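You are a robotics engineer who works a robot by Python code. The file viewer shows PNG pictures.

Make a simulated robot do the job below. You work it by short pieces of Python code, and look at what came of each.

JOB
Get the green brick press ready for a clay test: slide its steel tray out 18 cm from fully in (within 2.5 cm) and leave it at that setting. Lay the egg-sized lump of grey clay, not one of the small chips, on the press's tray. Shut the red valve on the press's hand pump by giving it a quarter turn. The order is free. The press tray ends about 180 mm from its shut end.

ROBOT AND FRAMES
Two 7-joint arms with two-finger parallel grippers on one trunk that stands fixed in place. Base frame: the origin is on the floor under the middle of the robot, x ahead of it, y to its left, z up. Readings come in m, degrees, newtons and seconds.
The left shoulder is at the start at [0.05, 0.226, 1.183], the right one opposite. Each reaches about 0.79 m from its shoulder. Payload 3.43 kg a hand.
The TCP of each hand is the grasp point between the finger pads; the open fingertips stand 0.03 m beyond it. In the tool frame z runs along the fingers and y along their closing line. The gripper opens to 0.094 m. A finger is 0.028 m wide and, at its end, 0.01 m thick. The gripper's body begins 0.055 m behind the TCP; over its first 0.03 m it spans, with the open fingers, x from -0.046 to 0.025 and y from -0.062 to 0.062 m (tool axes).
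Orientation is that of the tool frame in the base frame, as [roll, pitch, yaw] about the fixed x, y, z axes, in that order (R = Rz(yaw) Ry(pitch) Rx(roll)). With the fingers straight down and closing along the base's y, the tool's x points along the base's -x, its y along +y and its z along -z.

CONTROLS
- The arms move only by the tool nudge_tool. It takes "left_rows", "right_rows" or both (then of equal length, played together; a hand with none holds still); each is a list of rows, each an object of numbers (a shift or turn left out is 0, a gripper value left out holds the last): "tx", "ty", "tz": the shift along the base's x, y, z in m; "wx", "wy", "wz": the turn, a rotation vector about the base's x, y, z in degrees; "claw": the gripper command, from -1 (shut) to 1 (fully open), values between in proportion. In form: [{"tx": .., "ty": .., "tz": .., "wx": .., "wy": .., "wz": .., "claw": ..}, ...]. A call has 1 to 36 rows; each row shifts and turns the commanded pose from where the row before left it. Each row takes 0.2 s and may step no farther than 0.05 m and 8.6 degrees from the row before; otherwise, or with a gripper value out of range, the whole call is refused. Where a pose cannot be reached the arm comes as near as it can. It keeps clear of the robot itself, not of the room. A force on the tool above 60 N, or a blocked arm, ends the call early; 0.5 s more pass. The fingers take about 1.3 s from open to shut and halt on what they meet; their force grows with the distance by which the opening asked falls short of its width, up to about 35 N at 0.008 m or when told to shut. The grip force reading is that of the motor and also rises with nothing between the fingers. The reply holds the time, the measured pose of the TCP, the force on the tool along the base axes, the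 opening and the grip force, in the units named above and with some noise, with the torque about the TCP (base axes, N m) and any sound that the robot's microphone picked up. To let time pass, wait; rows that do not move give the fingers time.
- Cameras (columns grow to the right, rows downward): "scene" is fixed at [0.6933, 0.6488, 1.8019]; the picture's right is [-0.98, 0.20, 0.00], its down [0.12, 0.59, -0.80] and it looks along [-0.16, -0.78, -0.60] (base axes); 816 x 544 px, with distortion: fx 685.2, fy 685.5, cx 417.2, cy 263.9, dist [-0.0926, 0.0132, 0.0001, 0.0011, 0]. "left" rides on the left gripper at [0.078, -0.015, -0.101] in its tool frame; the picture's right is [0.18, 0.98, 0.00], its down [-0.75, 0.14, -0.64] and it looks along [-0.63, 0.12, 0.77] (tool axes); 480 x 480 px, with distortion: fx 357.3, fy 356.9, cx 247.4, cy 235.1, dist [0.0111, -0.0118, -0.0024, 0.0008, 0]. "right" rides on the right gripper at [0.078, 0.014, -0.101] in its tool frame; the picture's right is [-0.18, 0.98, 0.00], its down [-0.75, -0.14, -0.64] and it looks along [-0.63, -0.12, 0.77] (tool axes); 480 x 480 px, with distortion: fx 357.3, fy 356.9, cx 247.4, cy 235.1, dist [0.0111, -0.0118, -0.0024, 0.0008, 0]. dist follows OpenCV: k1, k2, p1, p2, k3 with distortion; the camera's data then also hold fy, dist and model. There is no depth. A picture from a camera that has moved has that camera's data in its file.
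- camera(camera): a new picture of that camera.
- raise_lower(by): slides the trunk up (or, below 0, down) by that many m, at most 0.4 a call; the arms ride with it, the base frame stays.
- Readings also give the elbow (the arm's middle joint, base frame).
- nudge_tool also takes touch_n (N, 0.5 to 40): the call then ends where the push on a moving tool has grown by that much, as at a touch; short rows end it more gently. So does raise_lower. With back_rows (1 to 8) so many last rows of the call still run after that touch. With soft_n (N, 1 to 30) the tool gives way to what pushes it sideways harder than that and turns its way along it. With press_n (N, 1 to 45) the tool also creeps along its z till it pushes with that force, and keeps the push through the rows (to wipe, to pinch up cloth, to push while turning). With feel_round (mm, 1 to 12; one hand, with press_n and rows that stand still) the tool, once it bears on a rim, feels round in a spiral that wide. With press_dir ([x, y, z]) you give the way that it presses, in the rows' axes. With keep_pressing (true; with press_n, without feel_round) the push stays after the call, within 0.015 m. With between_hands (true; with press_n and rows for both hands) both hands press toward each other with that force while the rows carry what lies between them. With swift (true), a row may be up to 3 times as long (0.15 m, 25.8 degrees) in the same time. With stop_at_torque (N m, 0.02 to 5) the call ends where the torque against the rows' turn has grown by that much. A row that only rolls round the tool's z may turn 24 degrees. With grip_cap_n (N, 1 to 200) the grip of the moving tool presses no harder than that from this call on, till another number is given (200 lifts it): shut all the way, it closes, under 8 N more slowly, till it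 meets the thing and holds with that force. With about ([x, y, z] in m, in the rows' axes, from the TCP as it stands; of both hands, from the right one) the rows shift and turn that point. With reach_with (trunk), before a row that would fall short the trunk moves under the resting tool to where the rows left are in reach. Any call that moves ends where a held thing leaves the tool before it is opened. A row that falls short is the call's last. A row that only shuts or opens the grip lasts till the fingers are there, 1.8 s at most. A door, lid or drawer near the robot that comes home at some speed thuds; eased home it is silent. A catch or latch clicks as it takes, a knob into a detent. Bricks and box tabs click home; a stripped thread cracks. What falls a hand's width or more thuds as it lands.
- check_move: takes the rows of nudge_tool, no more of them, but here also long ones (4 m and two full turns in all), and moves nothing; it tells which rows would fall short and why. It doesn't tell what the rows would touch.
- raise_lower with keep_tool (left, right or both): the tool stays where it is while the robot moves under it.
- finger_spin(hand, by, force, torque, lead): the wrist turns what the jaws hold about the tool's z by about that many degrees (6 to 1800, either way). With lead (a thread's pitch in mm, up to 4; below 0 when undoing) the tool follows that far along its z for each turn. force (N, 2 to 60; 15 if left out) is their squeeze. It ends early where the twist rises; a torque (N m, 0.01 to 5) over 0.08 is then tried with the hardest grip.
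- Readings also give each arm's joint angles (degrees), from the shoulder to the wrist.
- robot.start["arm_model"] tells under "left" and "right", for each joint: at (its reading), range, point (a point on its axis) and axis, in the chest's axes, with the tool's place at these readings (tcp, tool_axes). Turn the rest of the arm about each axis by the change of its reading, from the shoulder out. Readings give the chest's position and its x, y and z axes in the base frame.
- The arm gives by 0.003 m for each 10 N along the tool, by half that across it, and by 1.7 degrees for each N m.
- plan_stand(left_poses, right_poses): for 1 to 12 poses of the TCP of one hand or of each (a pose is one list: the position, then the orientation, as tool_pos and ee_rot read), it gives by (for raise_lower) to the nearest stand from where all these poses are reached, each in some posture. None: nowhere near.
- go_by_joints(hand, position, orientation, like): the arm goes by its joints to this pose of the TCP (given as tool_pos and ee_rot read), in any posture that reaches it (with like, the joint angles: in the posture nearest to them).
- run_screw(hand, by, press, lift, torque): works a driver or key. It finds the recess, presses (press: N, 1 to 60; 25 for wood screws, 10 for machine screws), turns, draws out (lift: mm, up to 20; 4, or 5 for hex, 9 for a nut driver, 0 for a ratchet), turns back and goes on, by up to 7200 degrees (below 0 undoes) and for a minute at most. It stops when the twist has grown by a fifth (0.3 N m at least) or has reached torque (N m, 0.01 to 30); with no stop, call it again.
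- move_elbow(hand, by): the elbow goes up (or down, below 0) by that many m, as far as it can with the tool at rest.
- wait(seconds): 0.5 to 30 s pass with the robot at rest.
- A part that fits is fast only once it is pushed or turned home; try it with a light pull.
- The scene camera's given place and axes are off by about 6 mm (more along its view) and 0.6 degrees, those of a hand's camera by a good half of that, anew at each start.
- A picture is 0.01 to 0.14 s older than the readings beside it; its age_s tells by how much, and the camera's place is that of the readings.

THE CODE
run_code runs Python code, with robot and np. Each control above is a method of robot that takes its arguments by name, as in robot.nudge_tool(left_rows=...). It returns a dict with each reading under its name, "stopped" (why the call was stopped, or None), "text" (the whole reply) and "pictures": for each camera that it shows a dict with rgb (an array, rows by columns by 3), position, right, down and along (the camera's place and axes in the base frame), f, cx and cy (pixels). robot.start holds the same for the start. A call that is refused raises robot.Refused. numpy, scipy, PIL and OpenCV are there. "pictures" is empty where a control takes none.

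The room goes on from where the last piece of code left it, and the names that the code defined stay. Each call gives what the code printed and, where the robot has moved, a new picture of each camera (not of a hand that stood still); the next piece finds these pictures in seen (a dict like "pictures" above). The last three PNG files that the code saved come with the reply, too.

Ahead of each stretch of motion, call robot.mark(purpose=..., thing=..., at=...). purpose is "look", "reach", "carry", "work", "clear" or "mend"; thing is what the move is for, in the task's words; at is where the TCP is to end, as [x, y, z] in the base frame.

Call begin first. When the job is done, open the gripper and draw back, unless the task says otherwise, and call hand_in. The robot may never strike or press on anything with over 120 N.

Request:
begin()

```text
The code runs in /workdir/runs/start0.
clock: 0.0
left_tool_pos: [0.4062, -0.0553, 1.1612]
left_ee_rot: [-180.0, 0.0, -179.9]
left_wrist_force: [-0.5, 0.4, 0.5]
left_wrist_torque: [0.03, -0.01, 0.0]
left_width: 0.0942
left_gripper_force: 0.1
left_joint angles: [109.1, 3.4, -82.1, 80.1, -72.4, 101.7, -100.1]
left_elbow: [0.3375, 0.2225, 1.2863]
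right_tool_pos: [0.2354, -0.3355, 1.2278]
right_ee_rot: [179.9, 0.0, 180.0]
right_wrist_force: [0.2, 0.7, -0.8]
right_wrist_torque: [0.01, -0.03, -0.01]
right_width: 0.0941
right_gripper_force: 0.1
right_joint angles: [26.5, 119.5, 11.9, 123.5, -43.9, 104.8, -144.3]
right_elbow: [-0.0006, -0.4868, 1.3273]
trunk travel left (down, up): [-0.211, 0.056]
chest position: [0.0004, -0.0003, 1.1826]
chest axes: [[1.0, 0.0, 0.0], [0.0, 1.0, 0.0], [0.0, 0.0, 1.0]]
at 0 s; pictures: scene, right, left
```

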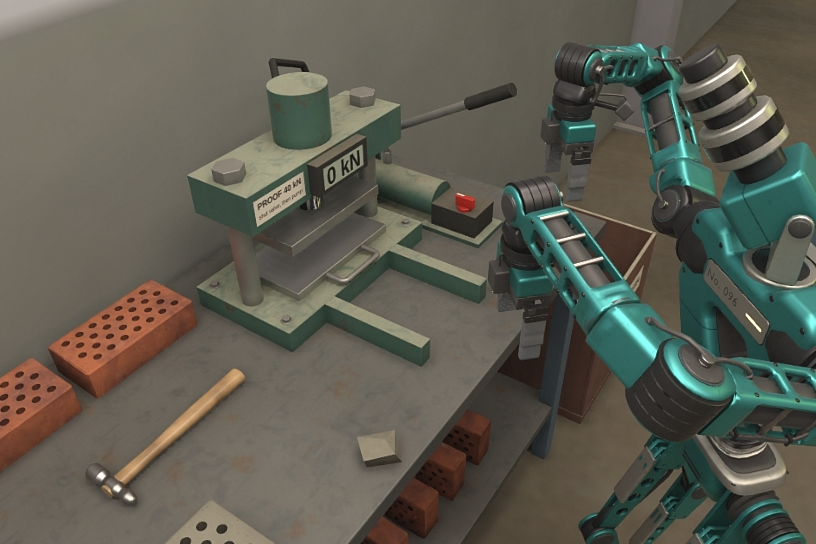

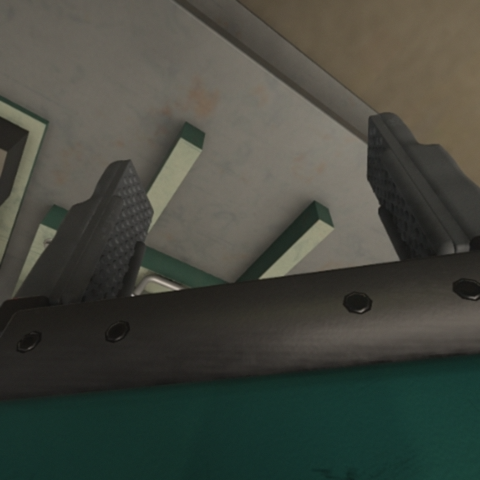

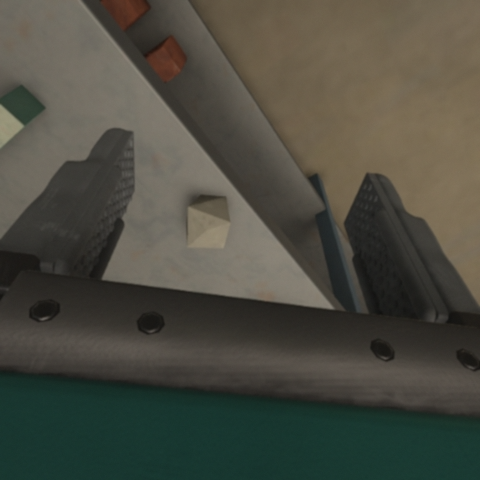

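```python
import numpy as np, cv2
from PIL import Image
st=robot.start
print(st.keys())
for k,p in st['pictures'].items():
    print(k,{a:(b if a!='rgb' else b.shape) for a,b in p.items()})
print(st['arm_model'])
P=st['pictures']
im=Image.fromarray(P['scene']['rgb'])
im.resize((1632,1088),Image.LANCZOS).save('s.png')
im.crop((230,150,530,380)).resize((1500,1150),Image.LANCZOS).save('s2.png')
```

```text
dict_keys(['stopped', 'text', 'clock', 'left_tool_pos', 'left_ee_rot', 'left_wrist_force', 'left_wrist_torque', 'left_width', 'left_gripper_force', 'left_joint angles', 'left_elbow', 'right_tool_pos', 'right_ee_rot', 'right_wrist_force', 'right_wrist_torque', 'right_width', 'right_gripper_force', 'right_joint angles', 'right_elbow', 'trunk travel left (down, up)', 'chest position', 'chest axes', 'pictures', 'arm_model'])
scene {'position': array([0.6933, 0.6488, 1.8019]), 'right': array([-0.9793,  0.2025,  0.    ]), 'down': array([ 0.1222,  0.591 , -0.7974]), 'along': array([-0.1615, -0.7808, -0.6035]), 'f': 685.2, 'cx': 417.2, 'cy': 263.9, 'fy': 685.5, 'dist': array([-0.0926,  0.0132,  0.0001,  0.0011,  0.    ]), 'model': 'radial', 'age_s': 0.087, 'rgb': (544, 816, 3)}
right {'position': array([ 0.1566, -0.3209,  1.3283]), 'right': array([ 0.1825,  0.9832, -0.001 ]), 'down': array([ 0.7545, -0.1394,  0.6413]), 'along': array([ 0.6304, -0.1178, -0.7673]), 'f': 357.3, 'cx': 247.4, 'cy': 235.1, 'fy': 356.9, 'dist': array([ 0.0111, -0.0118, -0.0024,  0.0008,  0.    ]), 'model': 'radial', 'age_s': 0.03, 'rgb': (480, 480, 3)}
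left {'position': array([ 0.3265, -0.0692,  1.2624]), 'right': array([-1.836e-01,  9.830e-01, -5.000e-04]), 'down': array([0.7545, 0.1413, 0.6408]), 'along': array([ 0.6301,  0.1173, -0.7677]), 'f': 357.3, 'cx': 247.4, 'cy': 235.1, 'fy': 356.9, 'dist': array([ 0.0111, -0.0118, -0.0024,  0.0008,  0.    ]), 'model': 'radial', 'age_s': 0.019, 'rgb': (480, 480, 3)}
{'left': {'at': [109.12, 3.37, -82.12, 80.07, -72.38, 101.7, -100.14], 'range': [[-66.0, 170.0], [-23.0, 147.0], [-147.0, 147.0], [2.0, 144.0], [-164.0, 164.0], [-115.0, 115.0], [-172.0, 172.0]], 'point': [[0.05, 0.1612, 0.0], [0.05, 0.2256, 0.0], [0.136, 0.231, 0.0298], [0.3368, 0.2237, 0.1023], [0.3715, 0.1376, 0.1273], [0.406, -0.0551, 0.1678], [0.406, -0.0551, 0.1128]], 'axis': [[0.0, -1.0, 0.0], [-0.3275, 0.0, 0.9449], [-0.9432, -0.0588, -0.3269], [0.332, -0.1369, -0.9333], [-0.1726, 0.9639, -0.2028], [0.9844, 0.1762, -0.0001], [0.0001, 0.0, 1.0]], 'slides': [False, False, False, False, False, False, False], 'tcp': [0.406, -0.0551, -0.0222], 'tool_axes': [[-1.0, -0.0001, 0.0001], [-0.0001, 1.0, 0.0], [-0.0001, 0.0, -1.0]]}, 'right': {'at': [26.47, 119.5, 11.9, 123.45, -43.89, 104.76, -144.29], 'range': [[-66.0, 170.0], [-23.0, 147.0], [-147.0, 147.0], [2.0, 144.0], [-164.0, 164.0], [-115.0, 115.0], [-172.0, 172.0]], 'point': [[0.05, -0.1612, 0.0], [0.05, -0.2256, 0.0], [0.03, -0.3049, 0.0402], [-0.0008, -0.488, 0.1459], [0.0782, -0.4483, 0.1838], [0.2352, -0.3354, 0.2347], [0.2352, -0.3354, 0.1797]], 'axis': [[0.0, -1.0, 0.0], [-0.8952, 0.0, -0.4457], [-0.2195, -0.8703, 0.4408], [-0.5642, 0.4819, 0.6705], [0.7851, 0.5645, 0.2549], [-0.5838, 0.8119, 0.0], [0.0001, 0.0002, -1.0]], 'slides': [False, False, False, False, False, False, False], 'tcp': [0.2352, -0.3354, 0.0447], 'tool_axes': [[-1.0, -0.0002, -0.0001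], [-0.0002, 1.0, 0.0002], [0.0001, 0.0002, -1.0]]}}
at 0 s; pictures: s.png, s2.png
```

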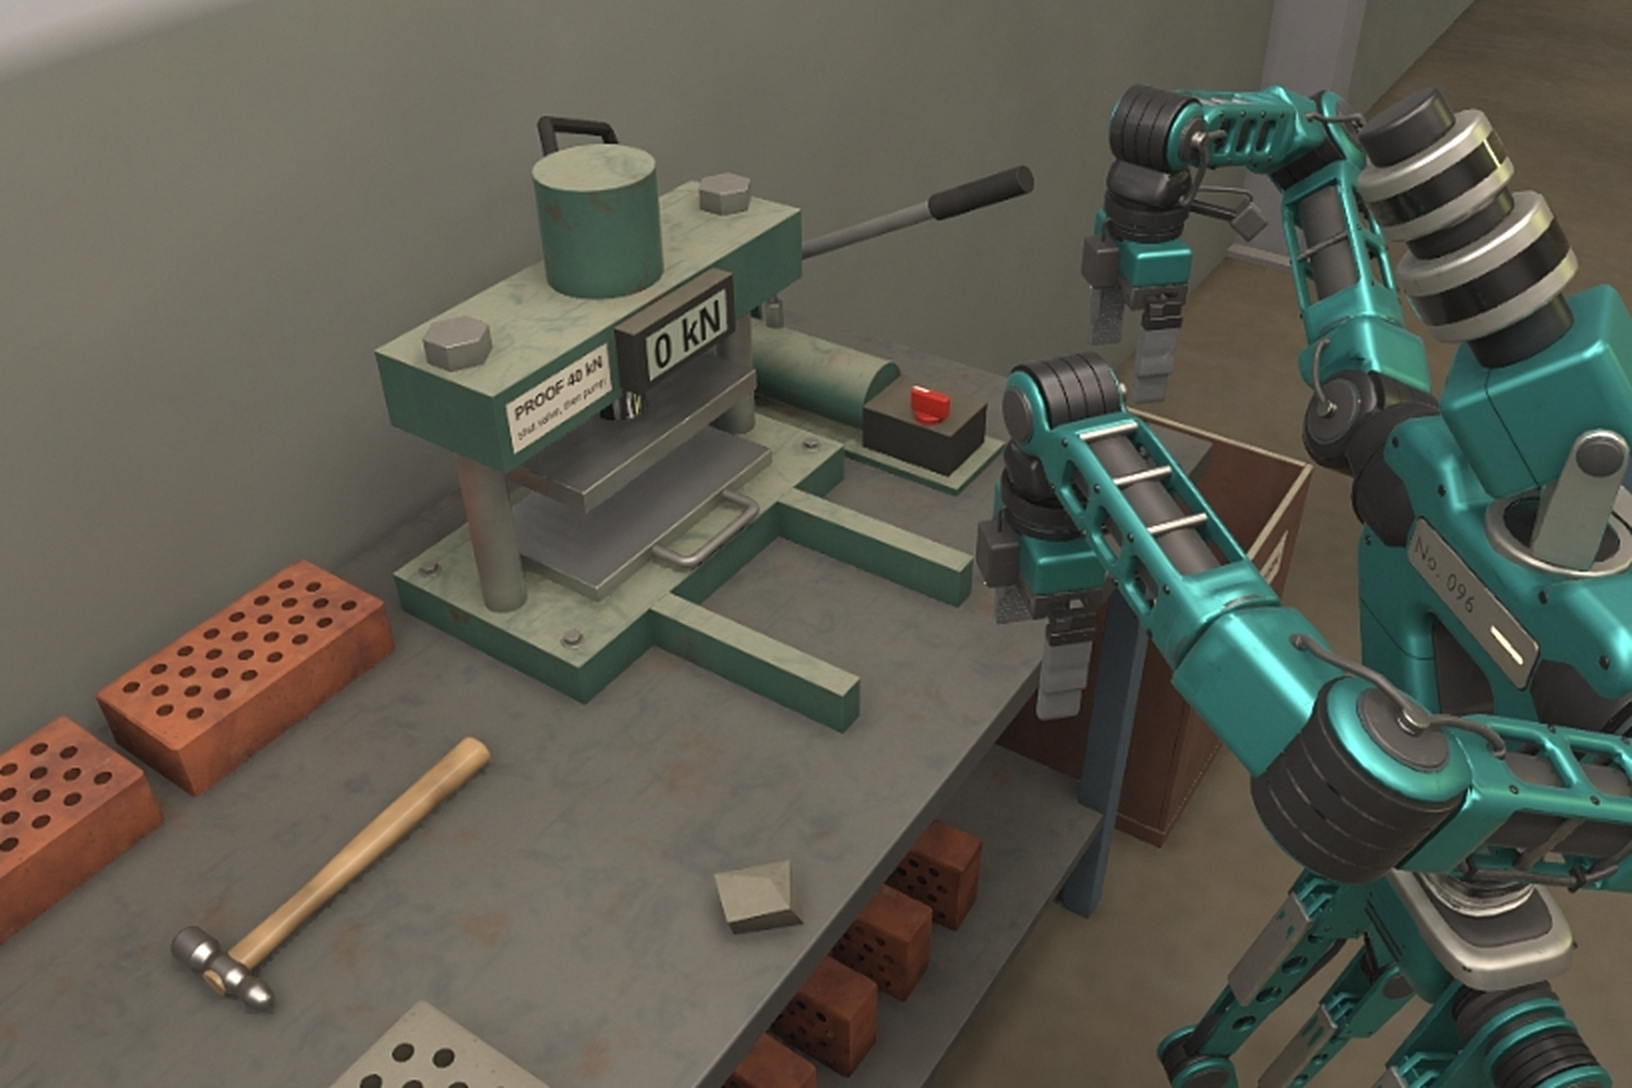

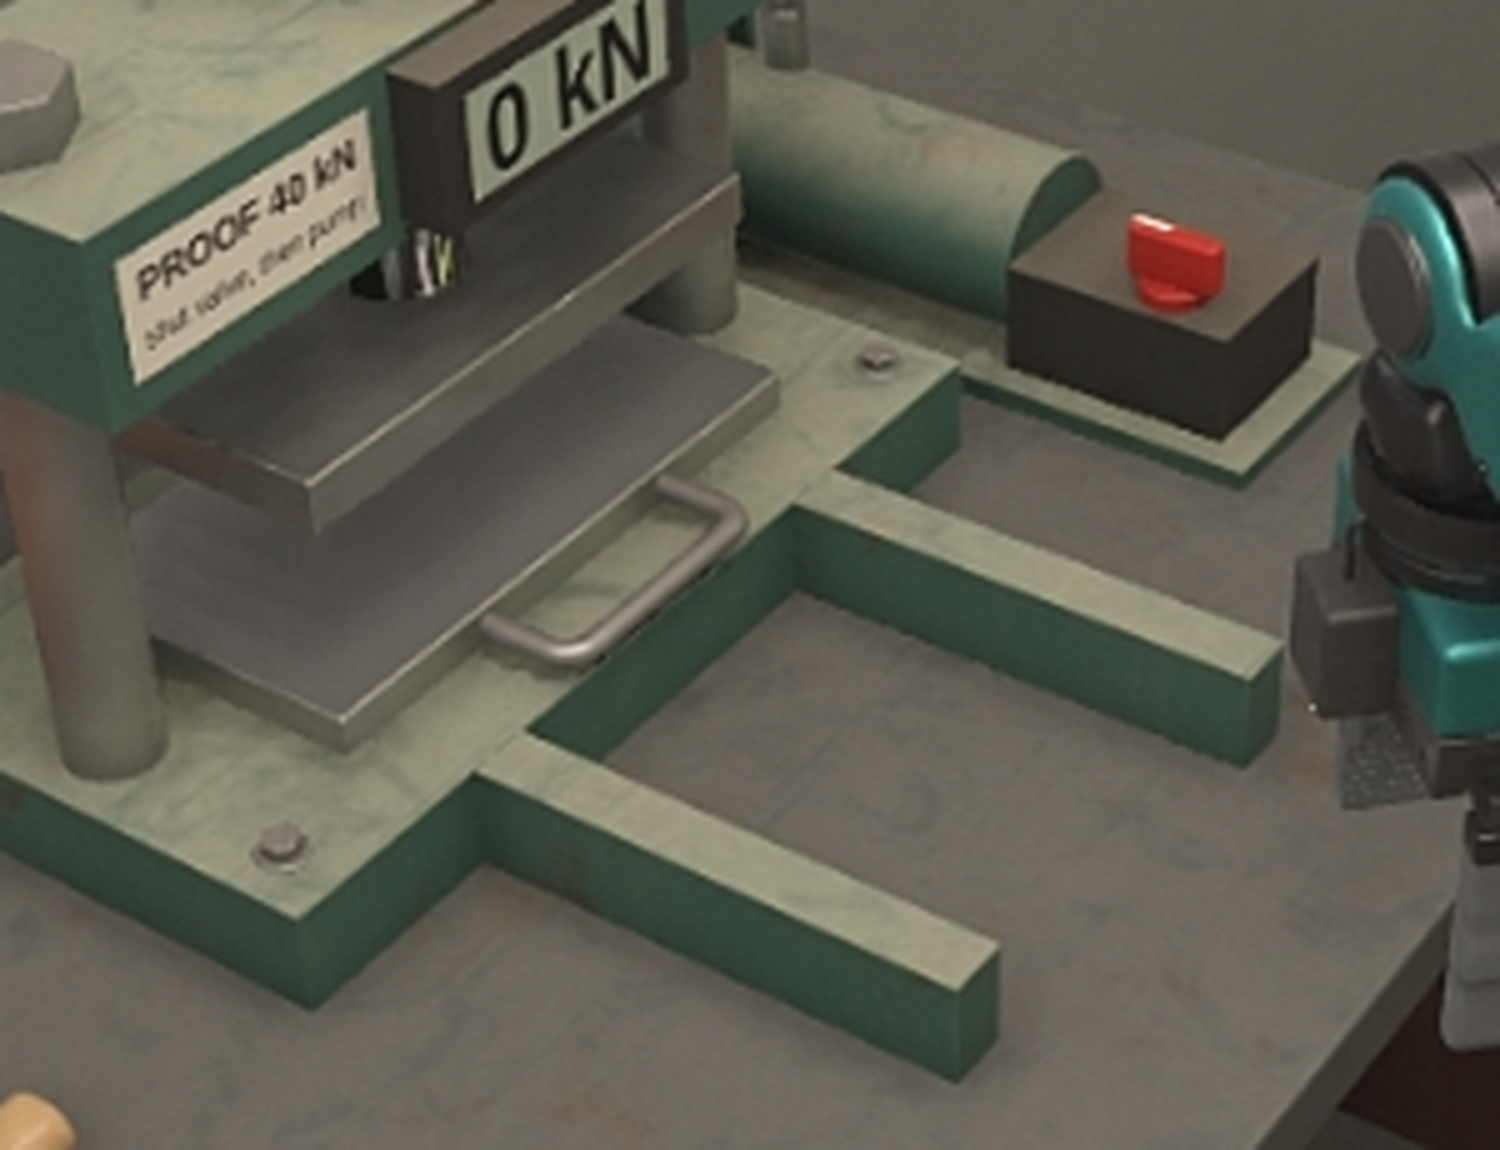

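```python
def ray(p,u,v):
    K=np.array([[p['f'],0,p['cx']],[0,p['fy'],p['cy']],[0,0,1.]])
    x,y=cv2.undistortPoints(np.array([[[u,v]]],float),K,np.array(p['dist'],float))[0,0]
    d=x*p['right']+y*p['down']+p['along']
    return np.array(p['position'],float),d/np.linalg.norm(d)
def proj(p,X):
    X=np.atleast_2d(np.array(X,float))
    K=np.array([[p['f'],0,p['cx']],[0,p['fy'],p['cy']],[0,0,1.]])
    Rm=np.array([p['right'],p['down'],p['along']])
    c=(X-p['position'])@Rm.T
    return cv2.projectPoints(c,np.zeros(3),np.zeros(3),K,np.array(p['dist'],float))[0][:,0]
def onz(p,u,v,z):
    o,d=ray(p,u,v); return o+d*(z-o[2])/d[2]
def tri(*obs):
    A=np.zeros((3,3));b=np.zeros(3);rs=[]
    for p,u,v in obs:
        o,d=ray(p,u,v);M=np.eye(3)-np.outer(d,d);A+=M;b+=M@o;rs.append((o,M))
    X=np.linalg.solve(A,b)
    return X.round(4),[round(float(np.linalg.norm(M@(X-o))),4) for o,M in rs]
def crop(p,box,s,name,grid=True,gain=1.0):
    x0,y0,x1,y1=box
    a=np.clip(p['rgb'][y0:y1,x0:x1].astype(float)*gain,0,255).astype(np.uint8)
    a=np.array(Image.fromarray(a).resize(((x1-x0)*s,(y1-y0)*s),Image.BICUBIC))
    if grid:
        step=10 if s>=6 else 20
        for x in range((x0//step+1)*step,x1,step):
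            X=int((x-x0+.5)*s);cv2.line(a,(X,0),(X,10),(255,255,0),1);cv2.putText(a,str(x),(X-14,24),0,.42,(255,255,0),1)
            for y in range((y0//step+1)*step,y1,step):
                cv2.circle(a,(X,int((y-y0+.5)*s)),1,(255,255,0),-1)
        for y in range((y0//step+1)*step,y1,step):
            Y=int((y-y0+.5)*s);cv2.line(a,(0,Y),(10,Y),(255,255,0),1);cv2.putText(a,str(y),(12,Y+4),0,.42,(255,255,0),1)
    Image.fromarray(a).save(name)
np.set_printoptions(precision=4,suppress=True)
crop(P['right'],(0,0,400,320),4,'r.png',gain=1.4)
crop(P['left'],(0,0,400,320),4,'l.png',gain=1.4)
crop(P['scene'],(340,400,440,490),10,'s2.png',gain=1.4)
```

```text
at 0 s; pictures: r.png, l.png, s2.png
```

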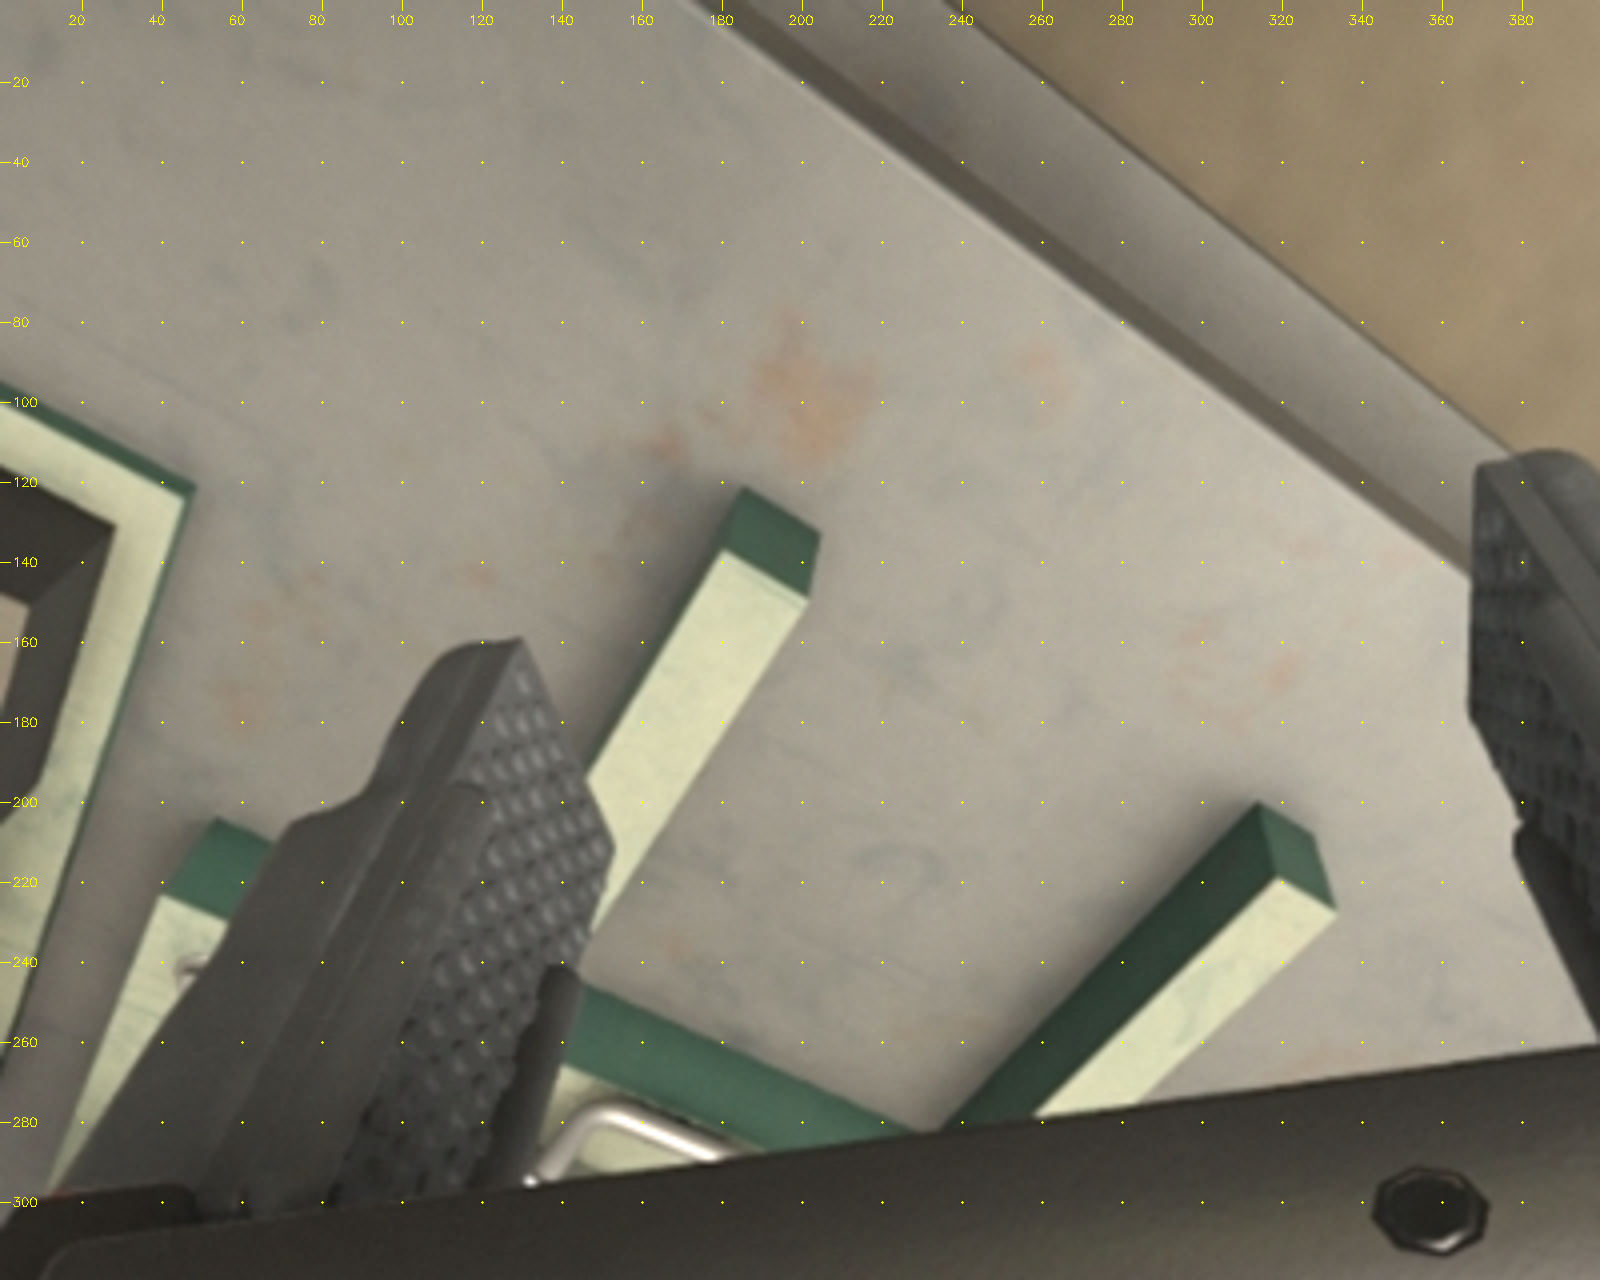

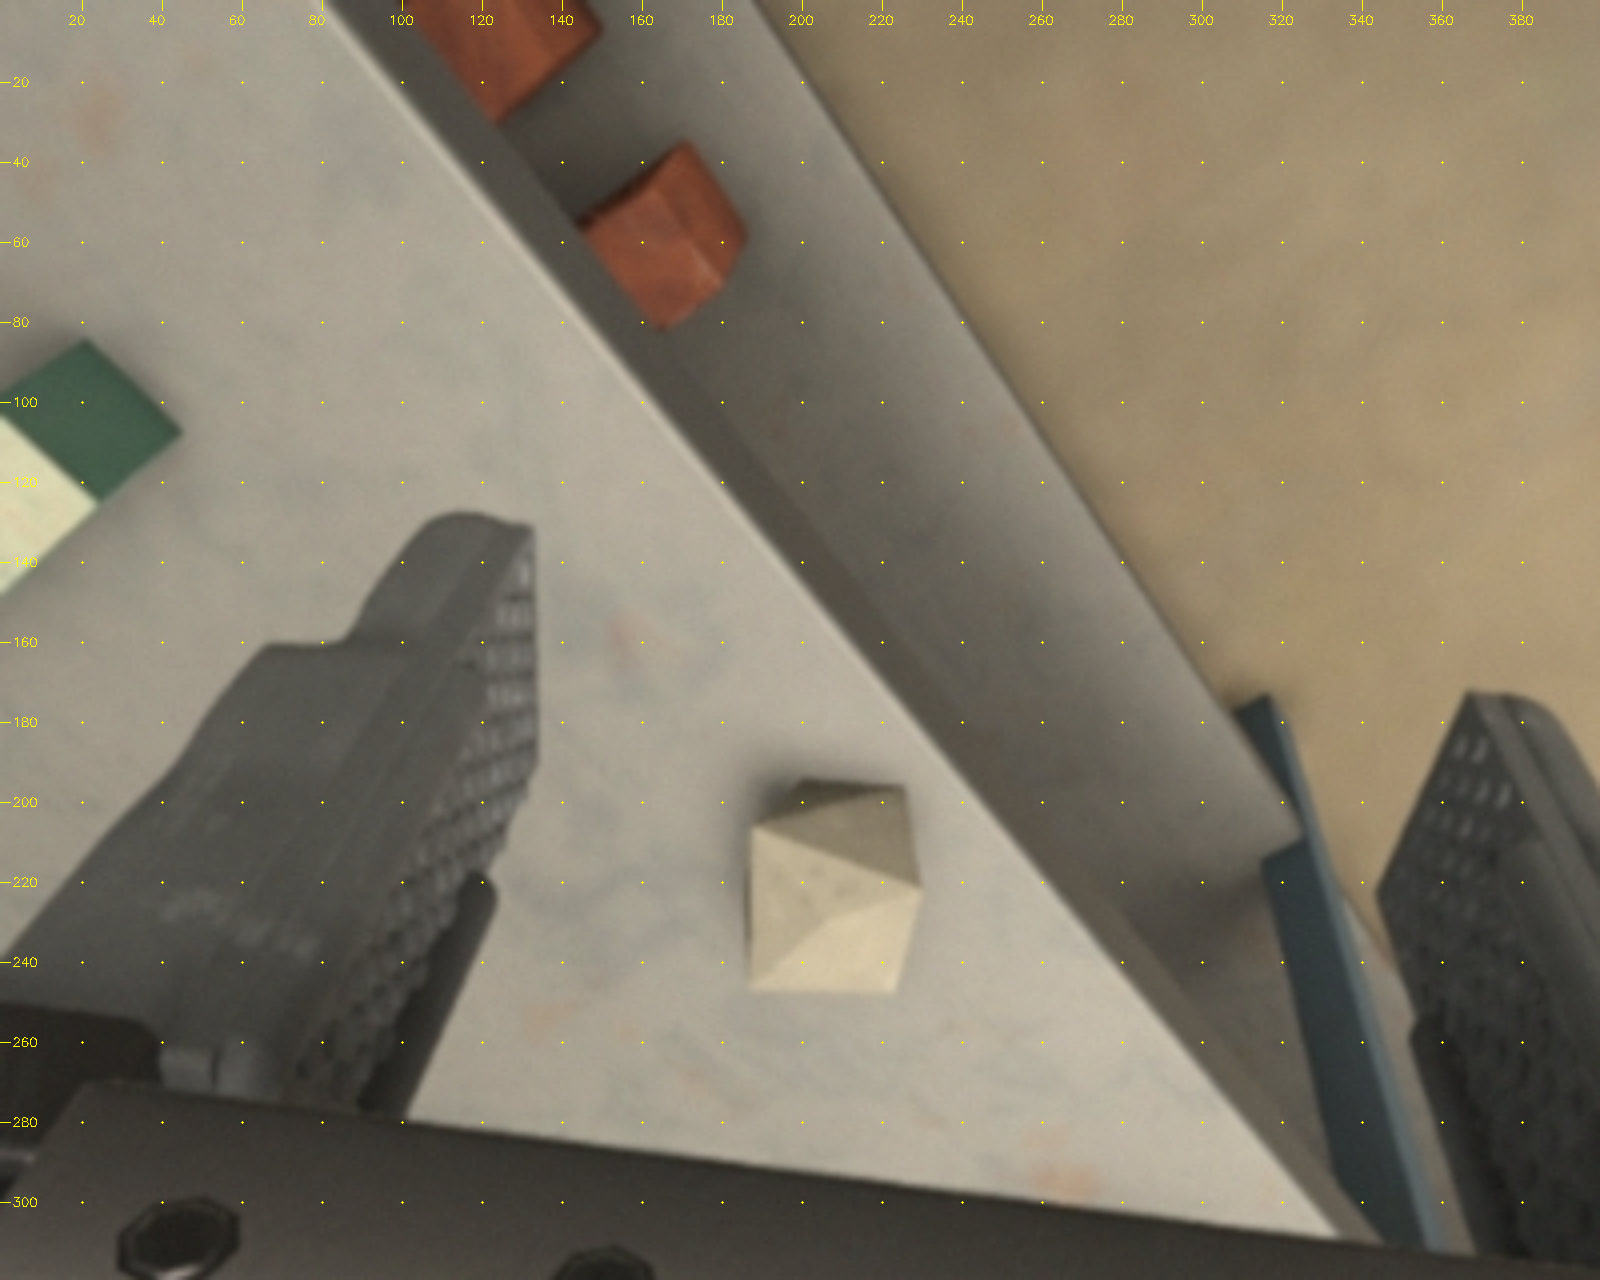

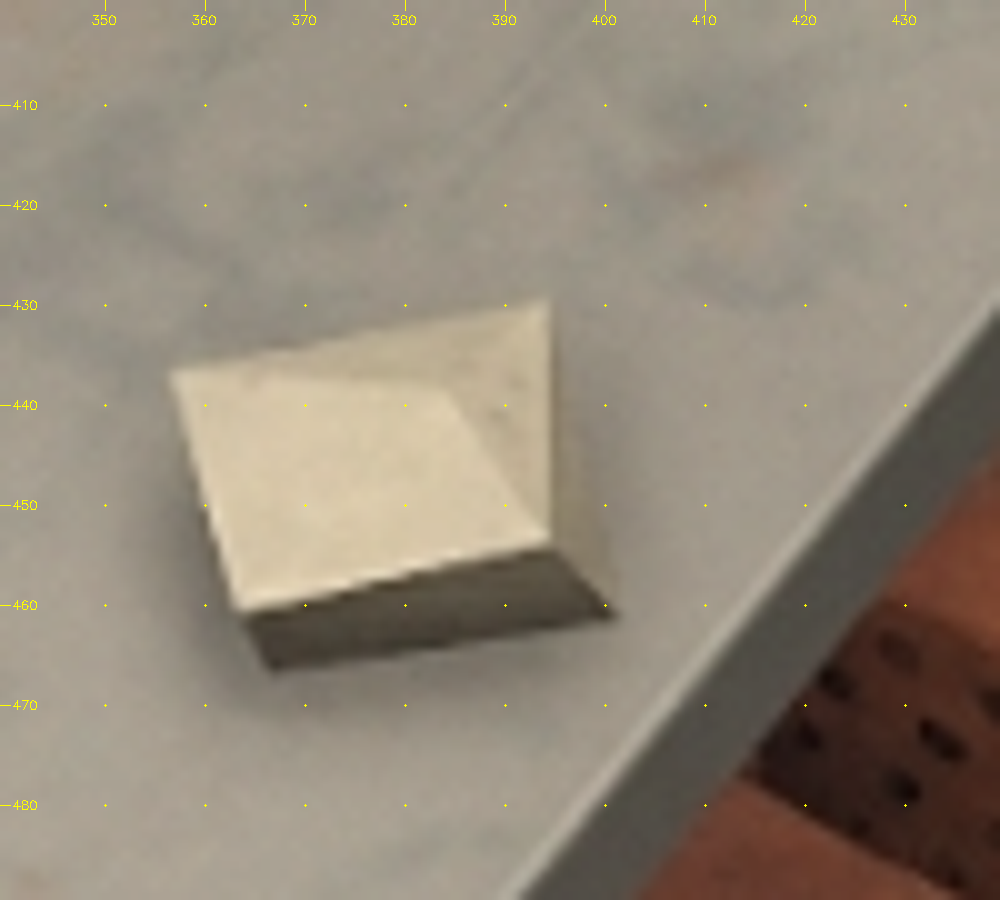

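```python
S,L,Rr=P['scene'],P['left'],P['right']
crop(S,(280,210,500,380),7,'s2.png',gain=1.3)
crop(S,(410,170,510,255),12,'s.png',gain=1.3)
print('lump')
for s,l in [((394.3,429.5),(187.5,206)),((356.7,436.7),(187,247)),((363,460.7),(223.3,247.5)),((394.5,453.7),(229.8,221.5)),((384,438.5),(212,225.5)),((401.5,461),(225.7,196))]:
    print(tri((S,*s),(L,*l)))
```

```text
lump
(array([ 0.5854, -0.0897,  0.8982]), [0.008, 0.008])
(array([ 0.6491, -0.0845,  0.9026]), [0.0084, 0.0084])
(array([ 0.6456, -0.037 ,  0.8981]), [0.0077, 0.0077])
(array([ 0.5949, -0.0356,  0.9044]), [0.0078, 0.0078])
(array([ 0.6044, -0.0597,  0.9109]), [0.0035, 0.0035])
(array([ 0.5821, -0.0448,  0.869 ]), [0.0074, 0.0074])
at 0 s; pictures: s2.png, s.png
```

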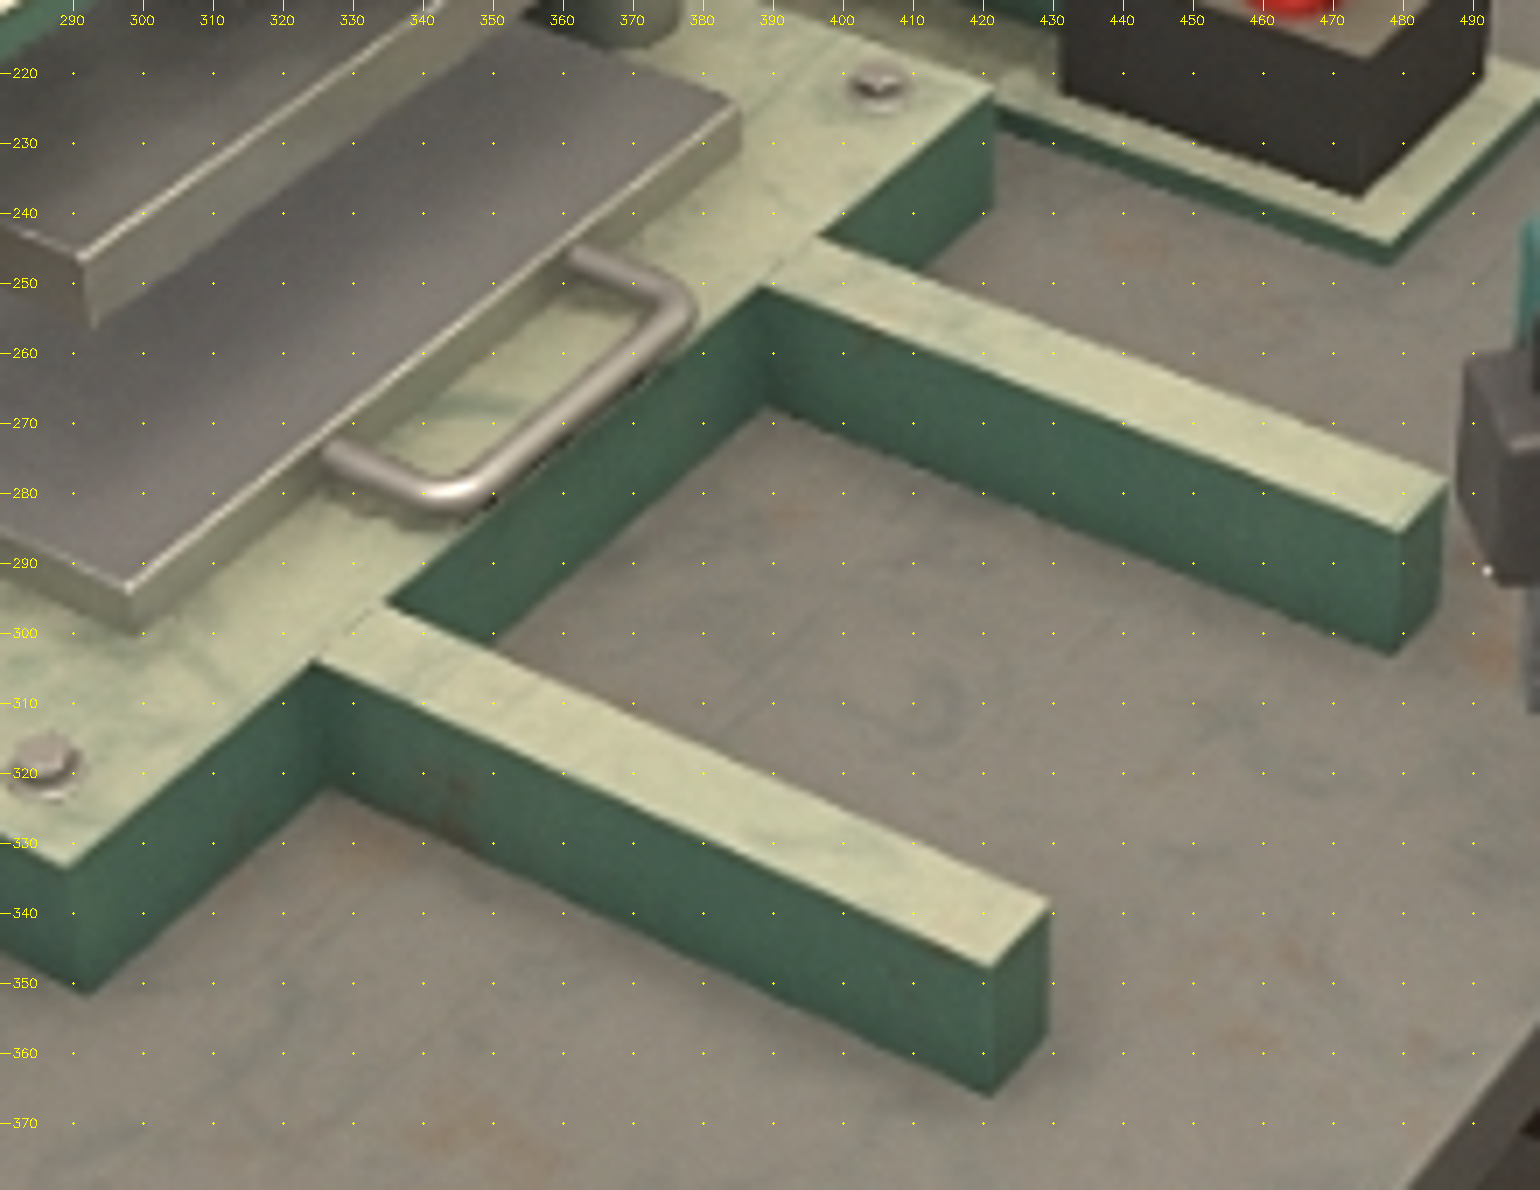

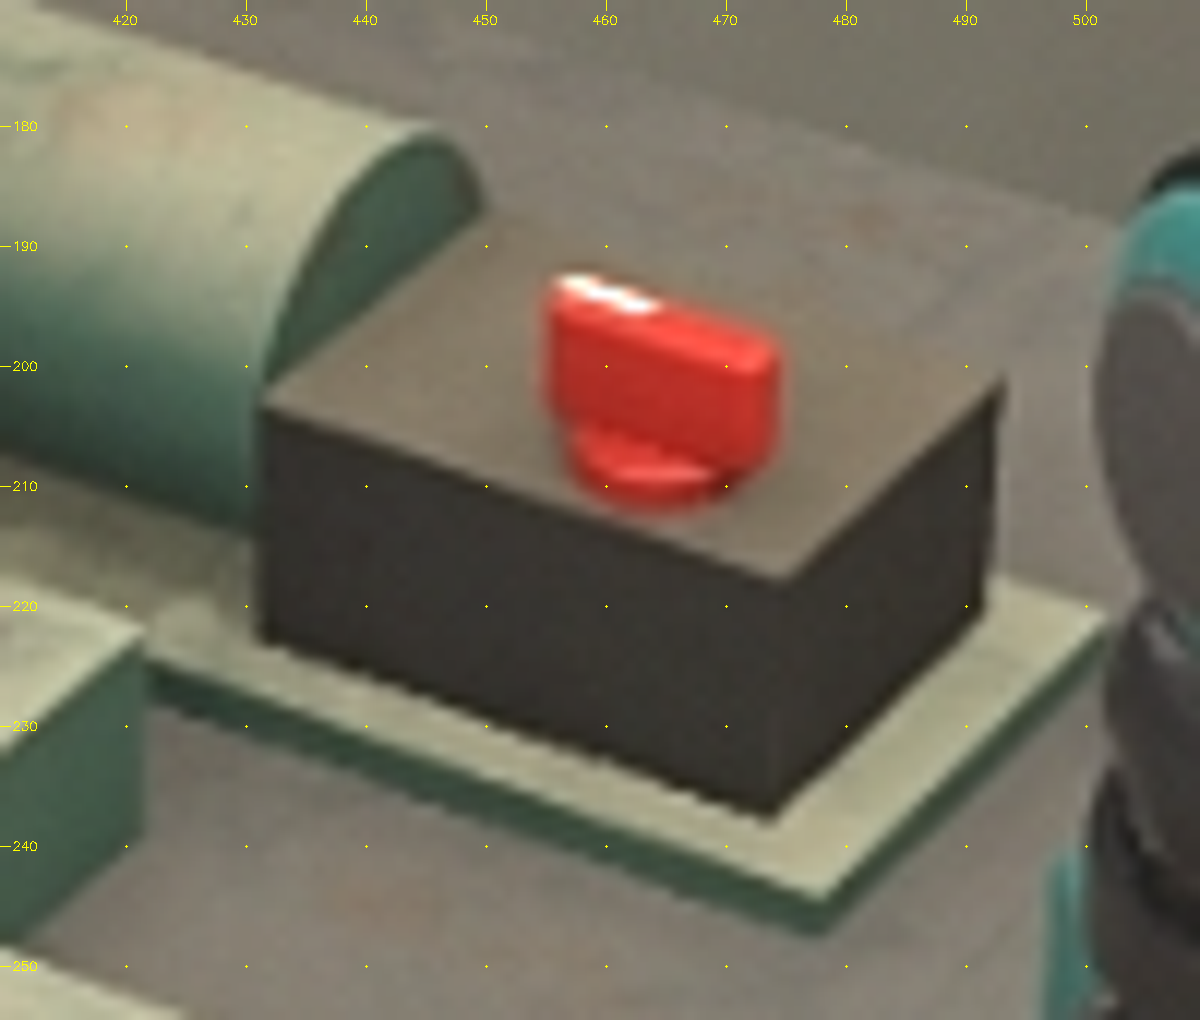

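```python
from scipy.optimize import least_squares
from scipy.spatial.transform import Rotation as Ro
# obs: name -> list of (picture, camera name, u, v)
OBS={
'fr_tf':[(S,'scene',486.3,278.5),(Rr,'right',180.3,137)],
'fr_tn':[(S,'scene',479,285.5),(Rr,'right',201.5,149.3)],
'fr_bn':[(S,'scene',478.3,303.3),(Rr,'right',204.7,133)],
'fr_bf':[(S,'scene',485.3,296),(Rr,'right',185.5,121)],
'nr_tf':[(S,'scene',429.5,338.5),(Rr,'right',319,218.7)],
'nr_tn':[(S,'scene',421,347.8),(Rr,'right',333.5,227),(L,'left',24,125)],
'nr_bn':[(S,'scene',421,366.3),(Rr,'right',328,208.5),(L,'left',45,107.5)],
'nr_bf':[(S,'scene',429.3,357),(Rr,'right',314,200),(L,'left',21,84)],
'pb_t':[(S,'scene',478,244.3),(Rr,'right',45.7,124)],
'pb_b':[(S,'scene',478,247.5),(Rr,'right',48.5,121)],
'vb_b':[(S,'scene',473.7,238.3),(Rr,'right',28.7,131)],
'vb_t':[(S,'scene',474.8,217.8),(Rr,'right',7,151)],
'base_t':[(S,'scene',421.5,222),(Rr,'right',39.5,223.3)],
'base_b':[(S,'scene',421.5,239),(Rr,'right',54,204)],
'l0':[(S,'scene',394.3,429.5),(L,'left',187.5,206)],
'l1':[(S,'scene',356.7,436.7),(L,'left',187,247)],
'l2':[(S,'scene',363,460.7),(L,'left',223.3,247.5)],
'l3':[(S,'scene',394.5,453.7),(L,'left',229.8,221.5)],
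'l5':[(S,'scene',401.5,461),(L,'left',225.7,196)],
}
PLANES=[['fr_bn','fr_bf','nr_bn','nr_bf','pb_b','base_b'],['fr_tf','fr_tn','nr_tf','nr_tn','base_t']]
CN=['scene','left','right']
def corr(p,c):
    Rm=np.array([p['right'],p['down'],p['along']]).T
    q=dict(p);q['position']=p['position']+Rm@c[:3]
    R2=Rm@Ro.from_rotvec(c[3:]).as_matrix()
    q['right'],q['down'],q['along']=R2.T
    return q
def BA(show=True):
    names=list(OBS)
    X0=np.array([tri(*[(p,u,v) for p,c,u,v in OBS[n]])[0] for n in names])
    def res(x):
        C=dict(zip(CN,x[:18].reshape(3,6)));X=dict(zip(names,x[18:].reshape(-1,3)))
        r=[]
        for n in names:
            for p,c,u,v in OBS[n]:
                r+=list((proj(corr(p,C[c]),X[n])[0]-[u,v])/(0.5 if c=='scene' else 0.8))
        for c in CN:
            k=1 if c=='scene' else .55
            r+=list(C[c][:3]/(np.array([.004,.004,.006])*k))+list(C[c][3:]/np.radians(.4*k))
        for pl in PLANES:
            z=np.array([X[n][2] for n in pl]);r+=list((z-z.mean())/.0004)
        return np.array(r)
    s=least_squares(res,np.r_[np.zeros(18),X0.ravel()],x_scale=.01,loss='soft_l1',f_scale=2)
    C=dict(zip(CN,s.x[:18].reshape(3,6)));X=dict(zip(names,s.x[18:].reshape(-1,3)))
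    if show:
        print('cost',s.cost)
        for c in CN: print(c,C[c][:3],np.degrees(C[c][3:]))
        for n in names: print(n,X[n],[np.round(proj(corr(p,C[c]),X[n])[0]-[u,v],1).tolist() for p,c,u,v in OBS[n]])
    return C,X
C,X=BA()
```

```text
cost 5.3482036362810526
scene [-0.0003 -0.0016 -0.0006] [ 0.4843 -0.2433  0.1017]
left [ 0.0012 -0.002  -0.0003] [ 0.1635  0.0947 -0.02  ]
right [-0.0003  0.0018  0.0014] [-0.135  -0.0085  0.2601]
fr_tf [ 0.3278 -0.4352  0.9213] [[-0.0, -0.1], [0.1, -0.0]]
fr_tn [ 0.3487 -0.4148  0.9213] [[0.3, 0.1], [-0.1, 0.5]]
fr_bn [ 0.3483 -0.4148  0.8736] [[0.0, -0.0], [0.0, 0.1]]
fr_bf [ 0.3274 -0.4351  0.8737] [[-0.1, 0.0], [0.0, -0.1]]
nr_tf [ 0.484  -0.2786  0.9214] [[0.1, 0.3], [-0.4, 0.1]]
nr_tn [ 0.5045 -0.258   0.9212] [[0.1, 0.0], [0.2, 0.6], [-0.1, -0.1]]
nr_bn [ 0.5048 -0.2578  0.8736] [[0.0, -0.1], [0.1, 0.1], [0.1, -0.0]]
nr_bf [ 0.484  -0.2785  0.8736] [[0.1, 0.1], [-0.1, -0.1], [-0.1, 0.2]]
pb_t [ 0.2947 -0.6107  0.8834] [[0.0, 0.0], [-0.0, 0.1]]
pb_b [ 0.2944 -0.6111  0.8737] [[-0.1, 0.1], [-0.1, -0.1]]
vb_b [ 0.2986 -0.6364  0.8843] [[-0.2, -0.2], [0.2, -0.3]]
vb_t [ 0.2984 -0.6353  0.942 ] [[0.0, 0.0], [-0.0, 0.1]]
base_t [ 0.4167 -0.6751  0.9213] [[-0.1, -0.1], [0.1, -0.3]]
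base_b [ 0.4168 -0.6737  0.8736] [[-0.0, -0.1], [0.1, -0.1]]
l0 [ 0.5849 -0.0934  0.9028] [[-0.1, -0.1], [0.1, -0.1]]
l1 [ 0.6488 -0.0884  0.9061] [[-0.1, -0.2], [0.3, -0.3]]
l2 [ 0.645  -0.041   0.9021] [[0.0, 0.0], [-0.0, 0.0]]
l3 [ 0.594  -0.0395  0.9091] [[-0.1, -0.1], [0.2, -0.2]]
l5 [ 0.5812 -0.0487  0.8745] [[0.1, 0.1], [-0.2, 0.2]]
at 0 s; pictures: none, as the robot has not moved
```

```python
Sc,Lc,Rc=corr(S,C['scene']),corr(L,C['left']),corr(Rr,C['right'])
zt=.8736;zb=.9213
a=onz(Sc,324.3,304,zb);b=onz(Sc,421,347.8,zb);print(a,b,np.degrees(np.arctan2(*(b-a)[1::-1])),np.linalg.norm(b-a))
a2=onz(Sc,388.3,250.3,zb);b2=onz(Sc,479,285.5,zb);print(a2,b2,np.degrees(np.arctan2(*(b2-a2)[1::-1])),np.linalg.norm(b2-a2))
c=onz(Sc,289,333.3,zb);d=onz(Sc,421.5,222,zb);print(c,d,np.degrees(np.arctan2(*(c-d)[1::-1])),np.linalg.norm(c-d))
O=(c+d)/2;O[2]=0
ang=np.radians(135)
U=np.array([np.cos(ang),np.sin(ang),0]);V=np.array([np.sin(ang),-np.cos(ang),0]);Z=np.array([0,0,1.])
def pf(x): return np.array([(x-O)@U,(x-O)@V,x[2]])
def wf(u,v,z): return O+u*U+v*V+z*Z
def onplane(p,u,v,n,x0):
    o,d=ray(p,u,v);return o+d*((x0-o)@n)/(d@n)
print('O',O)
t1=onz(Sc,298.5,300.5,zb);t2=onz(Sc,385.3,231,zb);print('tray bottom',pf(t1),pf(t2))
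print('tray top',pf(onplane(Sc,298,293.3,U,t1)),pf(onplane(Sc,385,224,U,t2)))
print('handle roots',pf(onplane(Sc,327,274.3,U,t1)),pf(onplane(Sc,362,246,U,t2)))
for z in (.93,.935):
    print(z,[pf(onz(Sc,*q,z)) for q in [(350,276.5),(360,268),(374,256.5)]],[pf(onz(Rc,*q,z)) for q in [(158,279.5),(176,287.5)]])
print('valve block',[pf(onz(Sc,*q,.942)) for q in [(431,203),(474.8,217.8),(493.3,200.5),(450,187)]])
print('knob base',pf(onz(Sc,464,208,.942)),onz(Sc,464,208,.942))
kb=onz(Sc,464,208,.942)
print('knob top',[pf(onplane(Sc,*q,V,kb)) for q in [(456,193),(474,199),(473.5,207)]])
print('lever',[pf(onplane(Sc,*q,V,wf(0,-.32,0))) for q in [(402,125),(466,104),(514,90)]])
print('lever',[(onplane(Sc,*q,V,wf(0,-.32,0))) for q in [(402,125),(466,104),(514,90)]])
print('col',pf(onz(Sc,253,299,zb)),'base back',pf(onz(Sc,197.5,287,zb)))
print('head',[pf(onplane(Sc,*q,V,c)) for q in [(187.5,176),(248,198.5),(252.5,236),(196,212)]])
```

```text
[ 0.6688 -0.4211  0.9213] [ 0.5047 -0.2579  0.9213] 135.17657424675883 0.23138306516069473
[ 0.512  -0.5775  0.9213] [ 0.3492 -0.4151  0.9213] 135.08494258204598 0.22992244285100952
[ 0.7434 -0.3477  0.9213] [ 0.4164 -0.6744  0.9213] 44.98205607445133 0.4622485770266074
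O [ 0.5799 -0.511   0.    ]
tray bottom [-0.0501  0.1468  0.9213] [-0.0492 -0.1538  0.9213]
tray top [-0.0501  0.1454  0.9391] [-0.0492 -0.1536  0.9407]
handle roots [-0.0501  0.0552  0.9292] [-0.0492 -0.0656  0.931 ]
0.93 [array([-0.0042,  0.0354,  0.93  ]), array([-0.0046,  0.0004,  0.93  ]), array([-0.0043, -0.0493,  0.93  ])] [array([-0.0041, -0.0418,  0.93  ]), array([-0.0051, -0.0087,  0.93  ])]
0.935 [array([0.0001, 0.0403, 0.935 ]), array([-0.0003,  0.0056,  0.935 ]), array([-0.    , -0.0439,  0.935 ])] [array([ 0.0013, -0.0433,  0.935 ]), array([ 0.0004, -0.0107,  0.935 ])]
valve block [array([-0.009 , -0.2866,  0.942 ]), array([ 0.1111, -0.287 ,  0.942 ]), array([ 0.1105, -0.3784,  0.942 ]), array([-0.0102, -0.3762,  0.942 ])]
knob base [ 0.0686 -0.3103  0.942 ] [ 0.312 -0.682  0.942]
knob top [array([ 0.0454, -0.3103,  0.9756]), array([ 0.094 , -0.3103,  0.9753]), array([ 0.0938, -0.3103,  0.9534])]
lever [array([-0.113 , -0.32  ,  1.1056]), array([ 0.0574, -0.32  ,  1.1989]), array([ 0.1687, -0.32  ,  1.2563])]
lever [array([ 0.4335, -0.8172,  1.1056]), array([ 0.3131, -0.6967,  1.1989]), array([ 0.2343, -0.618 ,  1.2563])]
col [-0.1312  0.1945  0.9213] base back [-0.2573  0.2306  0.9213]
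head [array([-0.2043,  0.2311,  1.2017]), array([-0.0498,  0.2311,  1.2045]), array([-0.0549,  0.2311,  1.1255]), array([-0.203 ,  0.2311,  1.1251])]
at 0 s; pictures: none, as the robot has not moved
```

```python
from scipy.spatial.transform import Slerp
last=dict(st)
def pose(h,r=None):
    r=r or last
    return np.array(r[h+'_tool_pos'],float),Ro.from_euler('xyz',r[h+'_ee_rot'],degrees=True)
def frame(z,y):
    z=np.array(z,float);z/=np.linalg.norm(z);y=np.array(y,float);y=y-z*(y@z);y/=np.linalg.norm(y)
    return Ro.from_matrix(np.array([np.cross(y,z),y,z]).T)
def bez(pts,t):
    pts=[np.array(p,float) for p in pts]
    while len(pts)>1: pts=[a*(1-t)+b*t for a,b in zip(pts[:-1],pts[1:])]
    return pts[0]
def torows(ps,Rs,claws=None):
    rows=[]
    for i in range(1,len(ps)):
        d=ps[i]-ps[i-1];w=(Rs[i]*Rs[i-1].inv()).as_rotvec(degrees=True)
        r=dict(tx=d[0],ty=d[1],tz=d[2],wx=w[0],wy=w[1],wz=w[2])
        if claws is not None and claws[i-1] is not None: r['claw']=claws[i-1]
        rows.append({k:float(v) for k,v in r.items()})
    return rows
def ease(t,k=.6): return (1-k)*t+k*(3*t*t-2*t**3)
def path(pts,R0,R1,n,claw=None,rfrac=1.0):
    ts=np.linspace(0,1,n+1);sl=Slerp([0,1],Ro.concatenate([R0,R1]))
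    ps=[bez(pts,ease(t)) for t in ts];Rs=[sl(min(1,max(0,ease(min(1,t/rfrac))))) for t in ts]
    return torows(ps,Rs,[claw]*n)
def cl(w): return float(np.clip(2*w/.094-1,-1,1))
def go(**k):
    global last
    last=robot.nudge_tool(**k);print(last['text']);return last
th=np.radians(45)
Rv=frame(-np.sin(th)*U-np.cos(th)*Z,V)
K=wf(.069,-.3103,0)
gv=K+.0113*U+.987*Z
prev=gv-.07*Rv.as_matrix()[:,2]
p0,R0=pose('right')
print(gv,prev,Rv.as_euler('xyz',degrees=True))
Rv2=Ro.from_rotvec([0,0,-np.pi/2])*Rv; gv2=K+.0113*V+.987*Z
Rv15=Ro.from_rotvec([0,0,-np.pi/4])*Rv
th2=np.radians(40)
Rt=frame(-np.sin(th2)*U-np.cos(th2)*Z,-U)
H=wf(-.004,-.005,.93);gt=H-.02*Rt.as_matrix()[:,2]
rows=torows([p0,np.array([.25,-.5,1.08]),prev,gv,gv,gv2,gv2-.06*Rv2.as_matrix()[:,2],gt-.06*Rt.as_matrix()[:,2],gt,gt+.18*U],[R0,Rv,Rv,Rv,Rv15,Rv2,Rv2,Rt,Rt,Rt])
r=robot.check_move(right_rows=rows);print(r)
print('lever',[(onplane(Sc,*q,V,wf(0,-.332,0))) for q in [(402,125),(466,104),(514,90)]])
crop(S,(170,40,540,260),4,'s.png',gain=1.3)
crop(S,(470,30,720,370),4,'s2.png',gain=1.3)
```

```text
[ 0.3037 -0.6737  0.987 ] [ 0.2687 -0.6387  1.0365] [180.  45. 135.]
{'stopped': None, 'text': 'right hand would fall short: row 1 (row 1: joint 4 at its end (1 is at the shoulder); short by 0.055 m and 16.0 degrees; another posture of the arm reaches the last pose; with reach_with the robot looks for a place from which the rows are in reach)', 'right hand would fall short': 'row 1 (row 1: joint 4 at its end (1 is at the shoulder); short by 0.055 m and 16.0 degrees; another posture of the arm reaches the last pose; with reach_with the robot looks for a place from which the rows are in reach)', 'pictures': {}}
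lever [array([ 0.431 , -0.8316,  1.0987]), array([ 0.3093, -0.71  ,  1.1929]), array([ 0.2298, -0.6305,  1.2509])]
at 0 s; pictures: scene, s.png, s2.png
```

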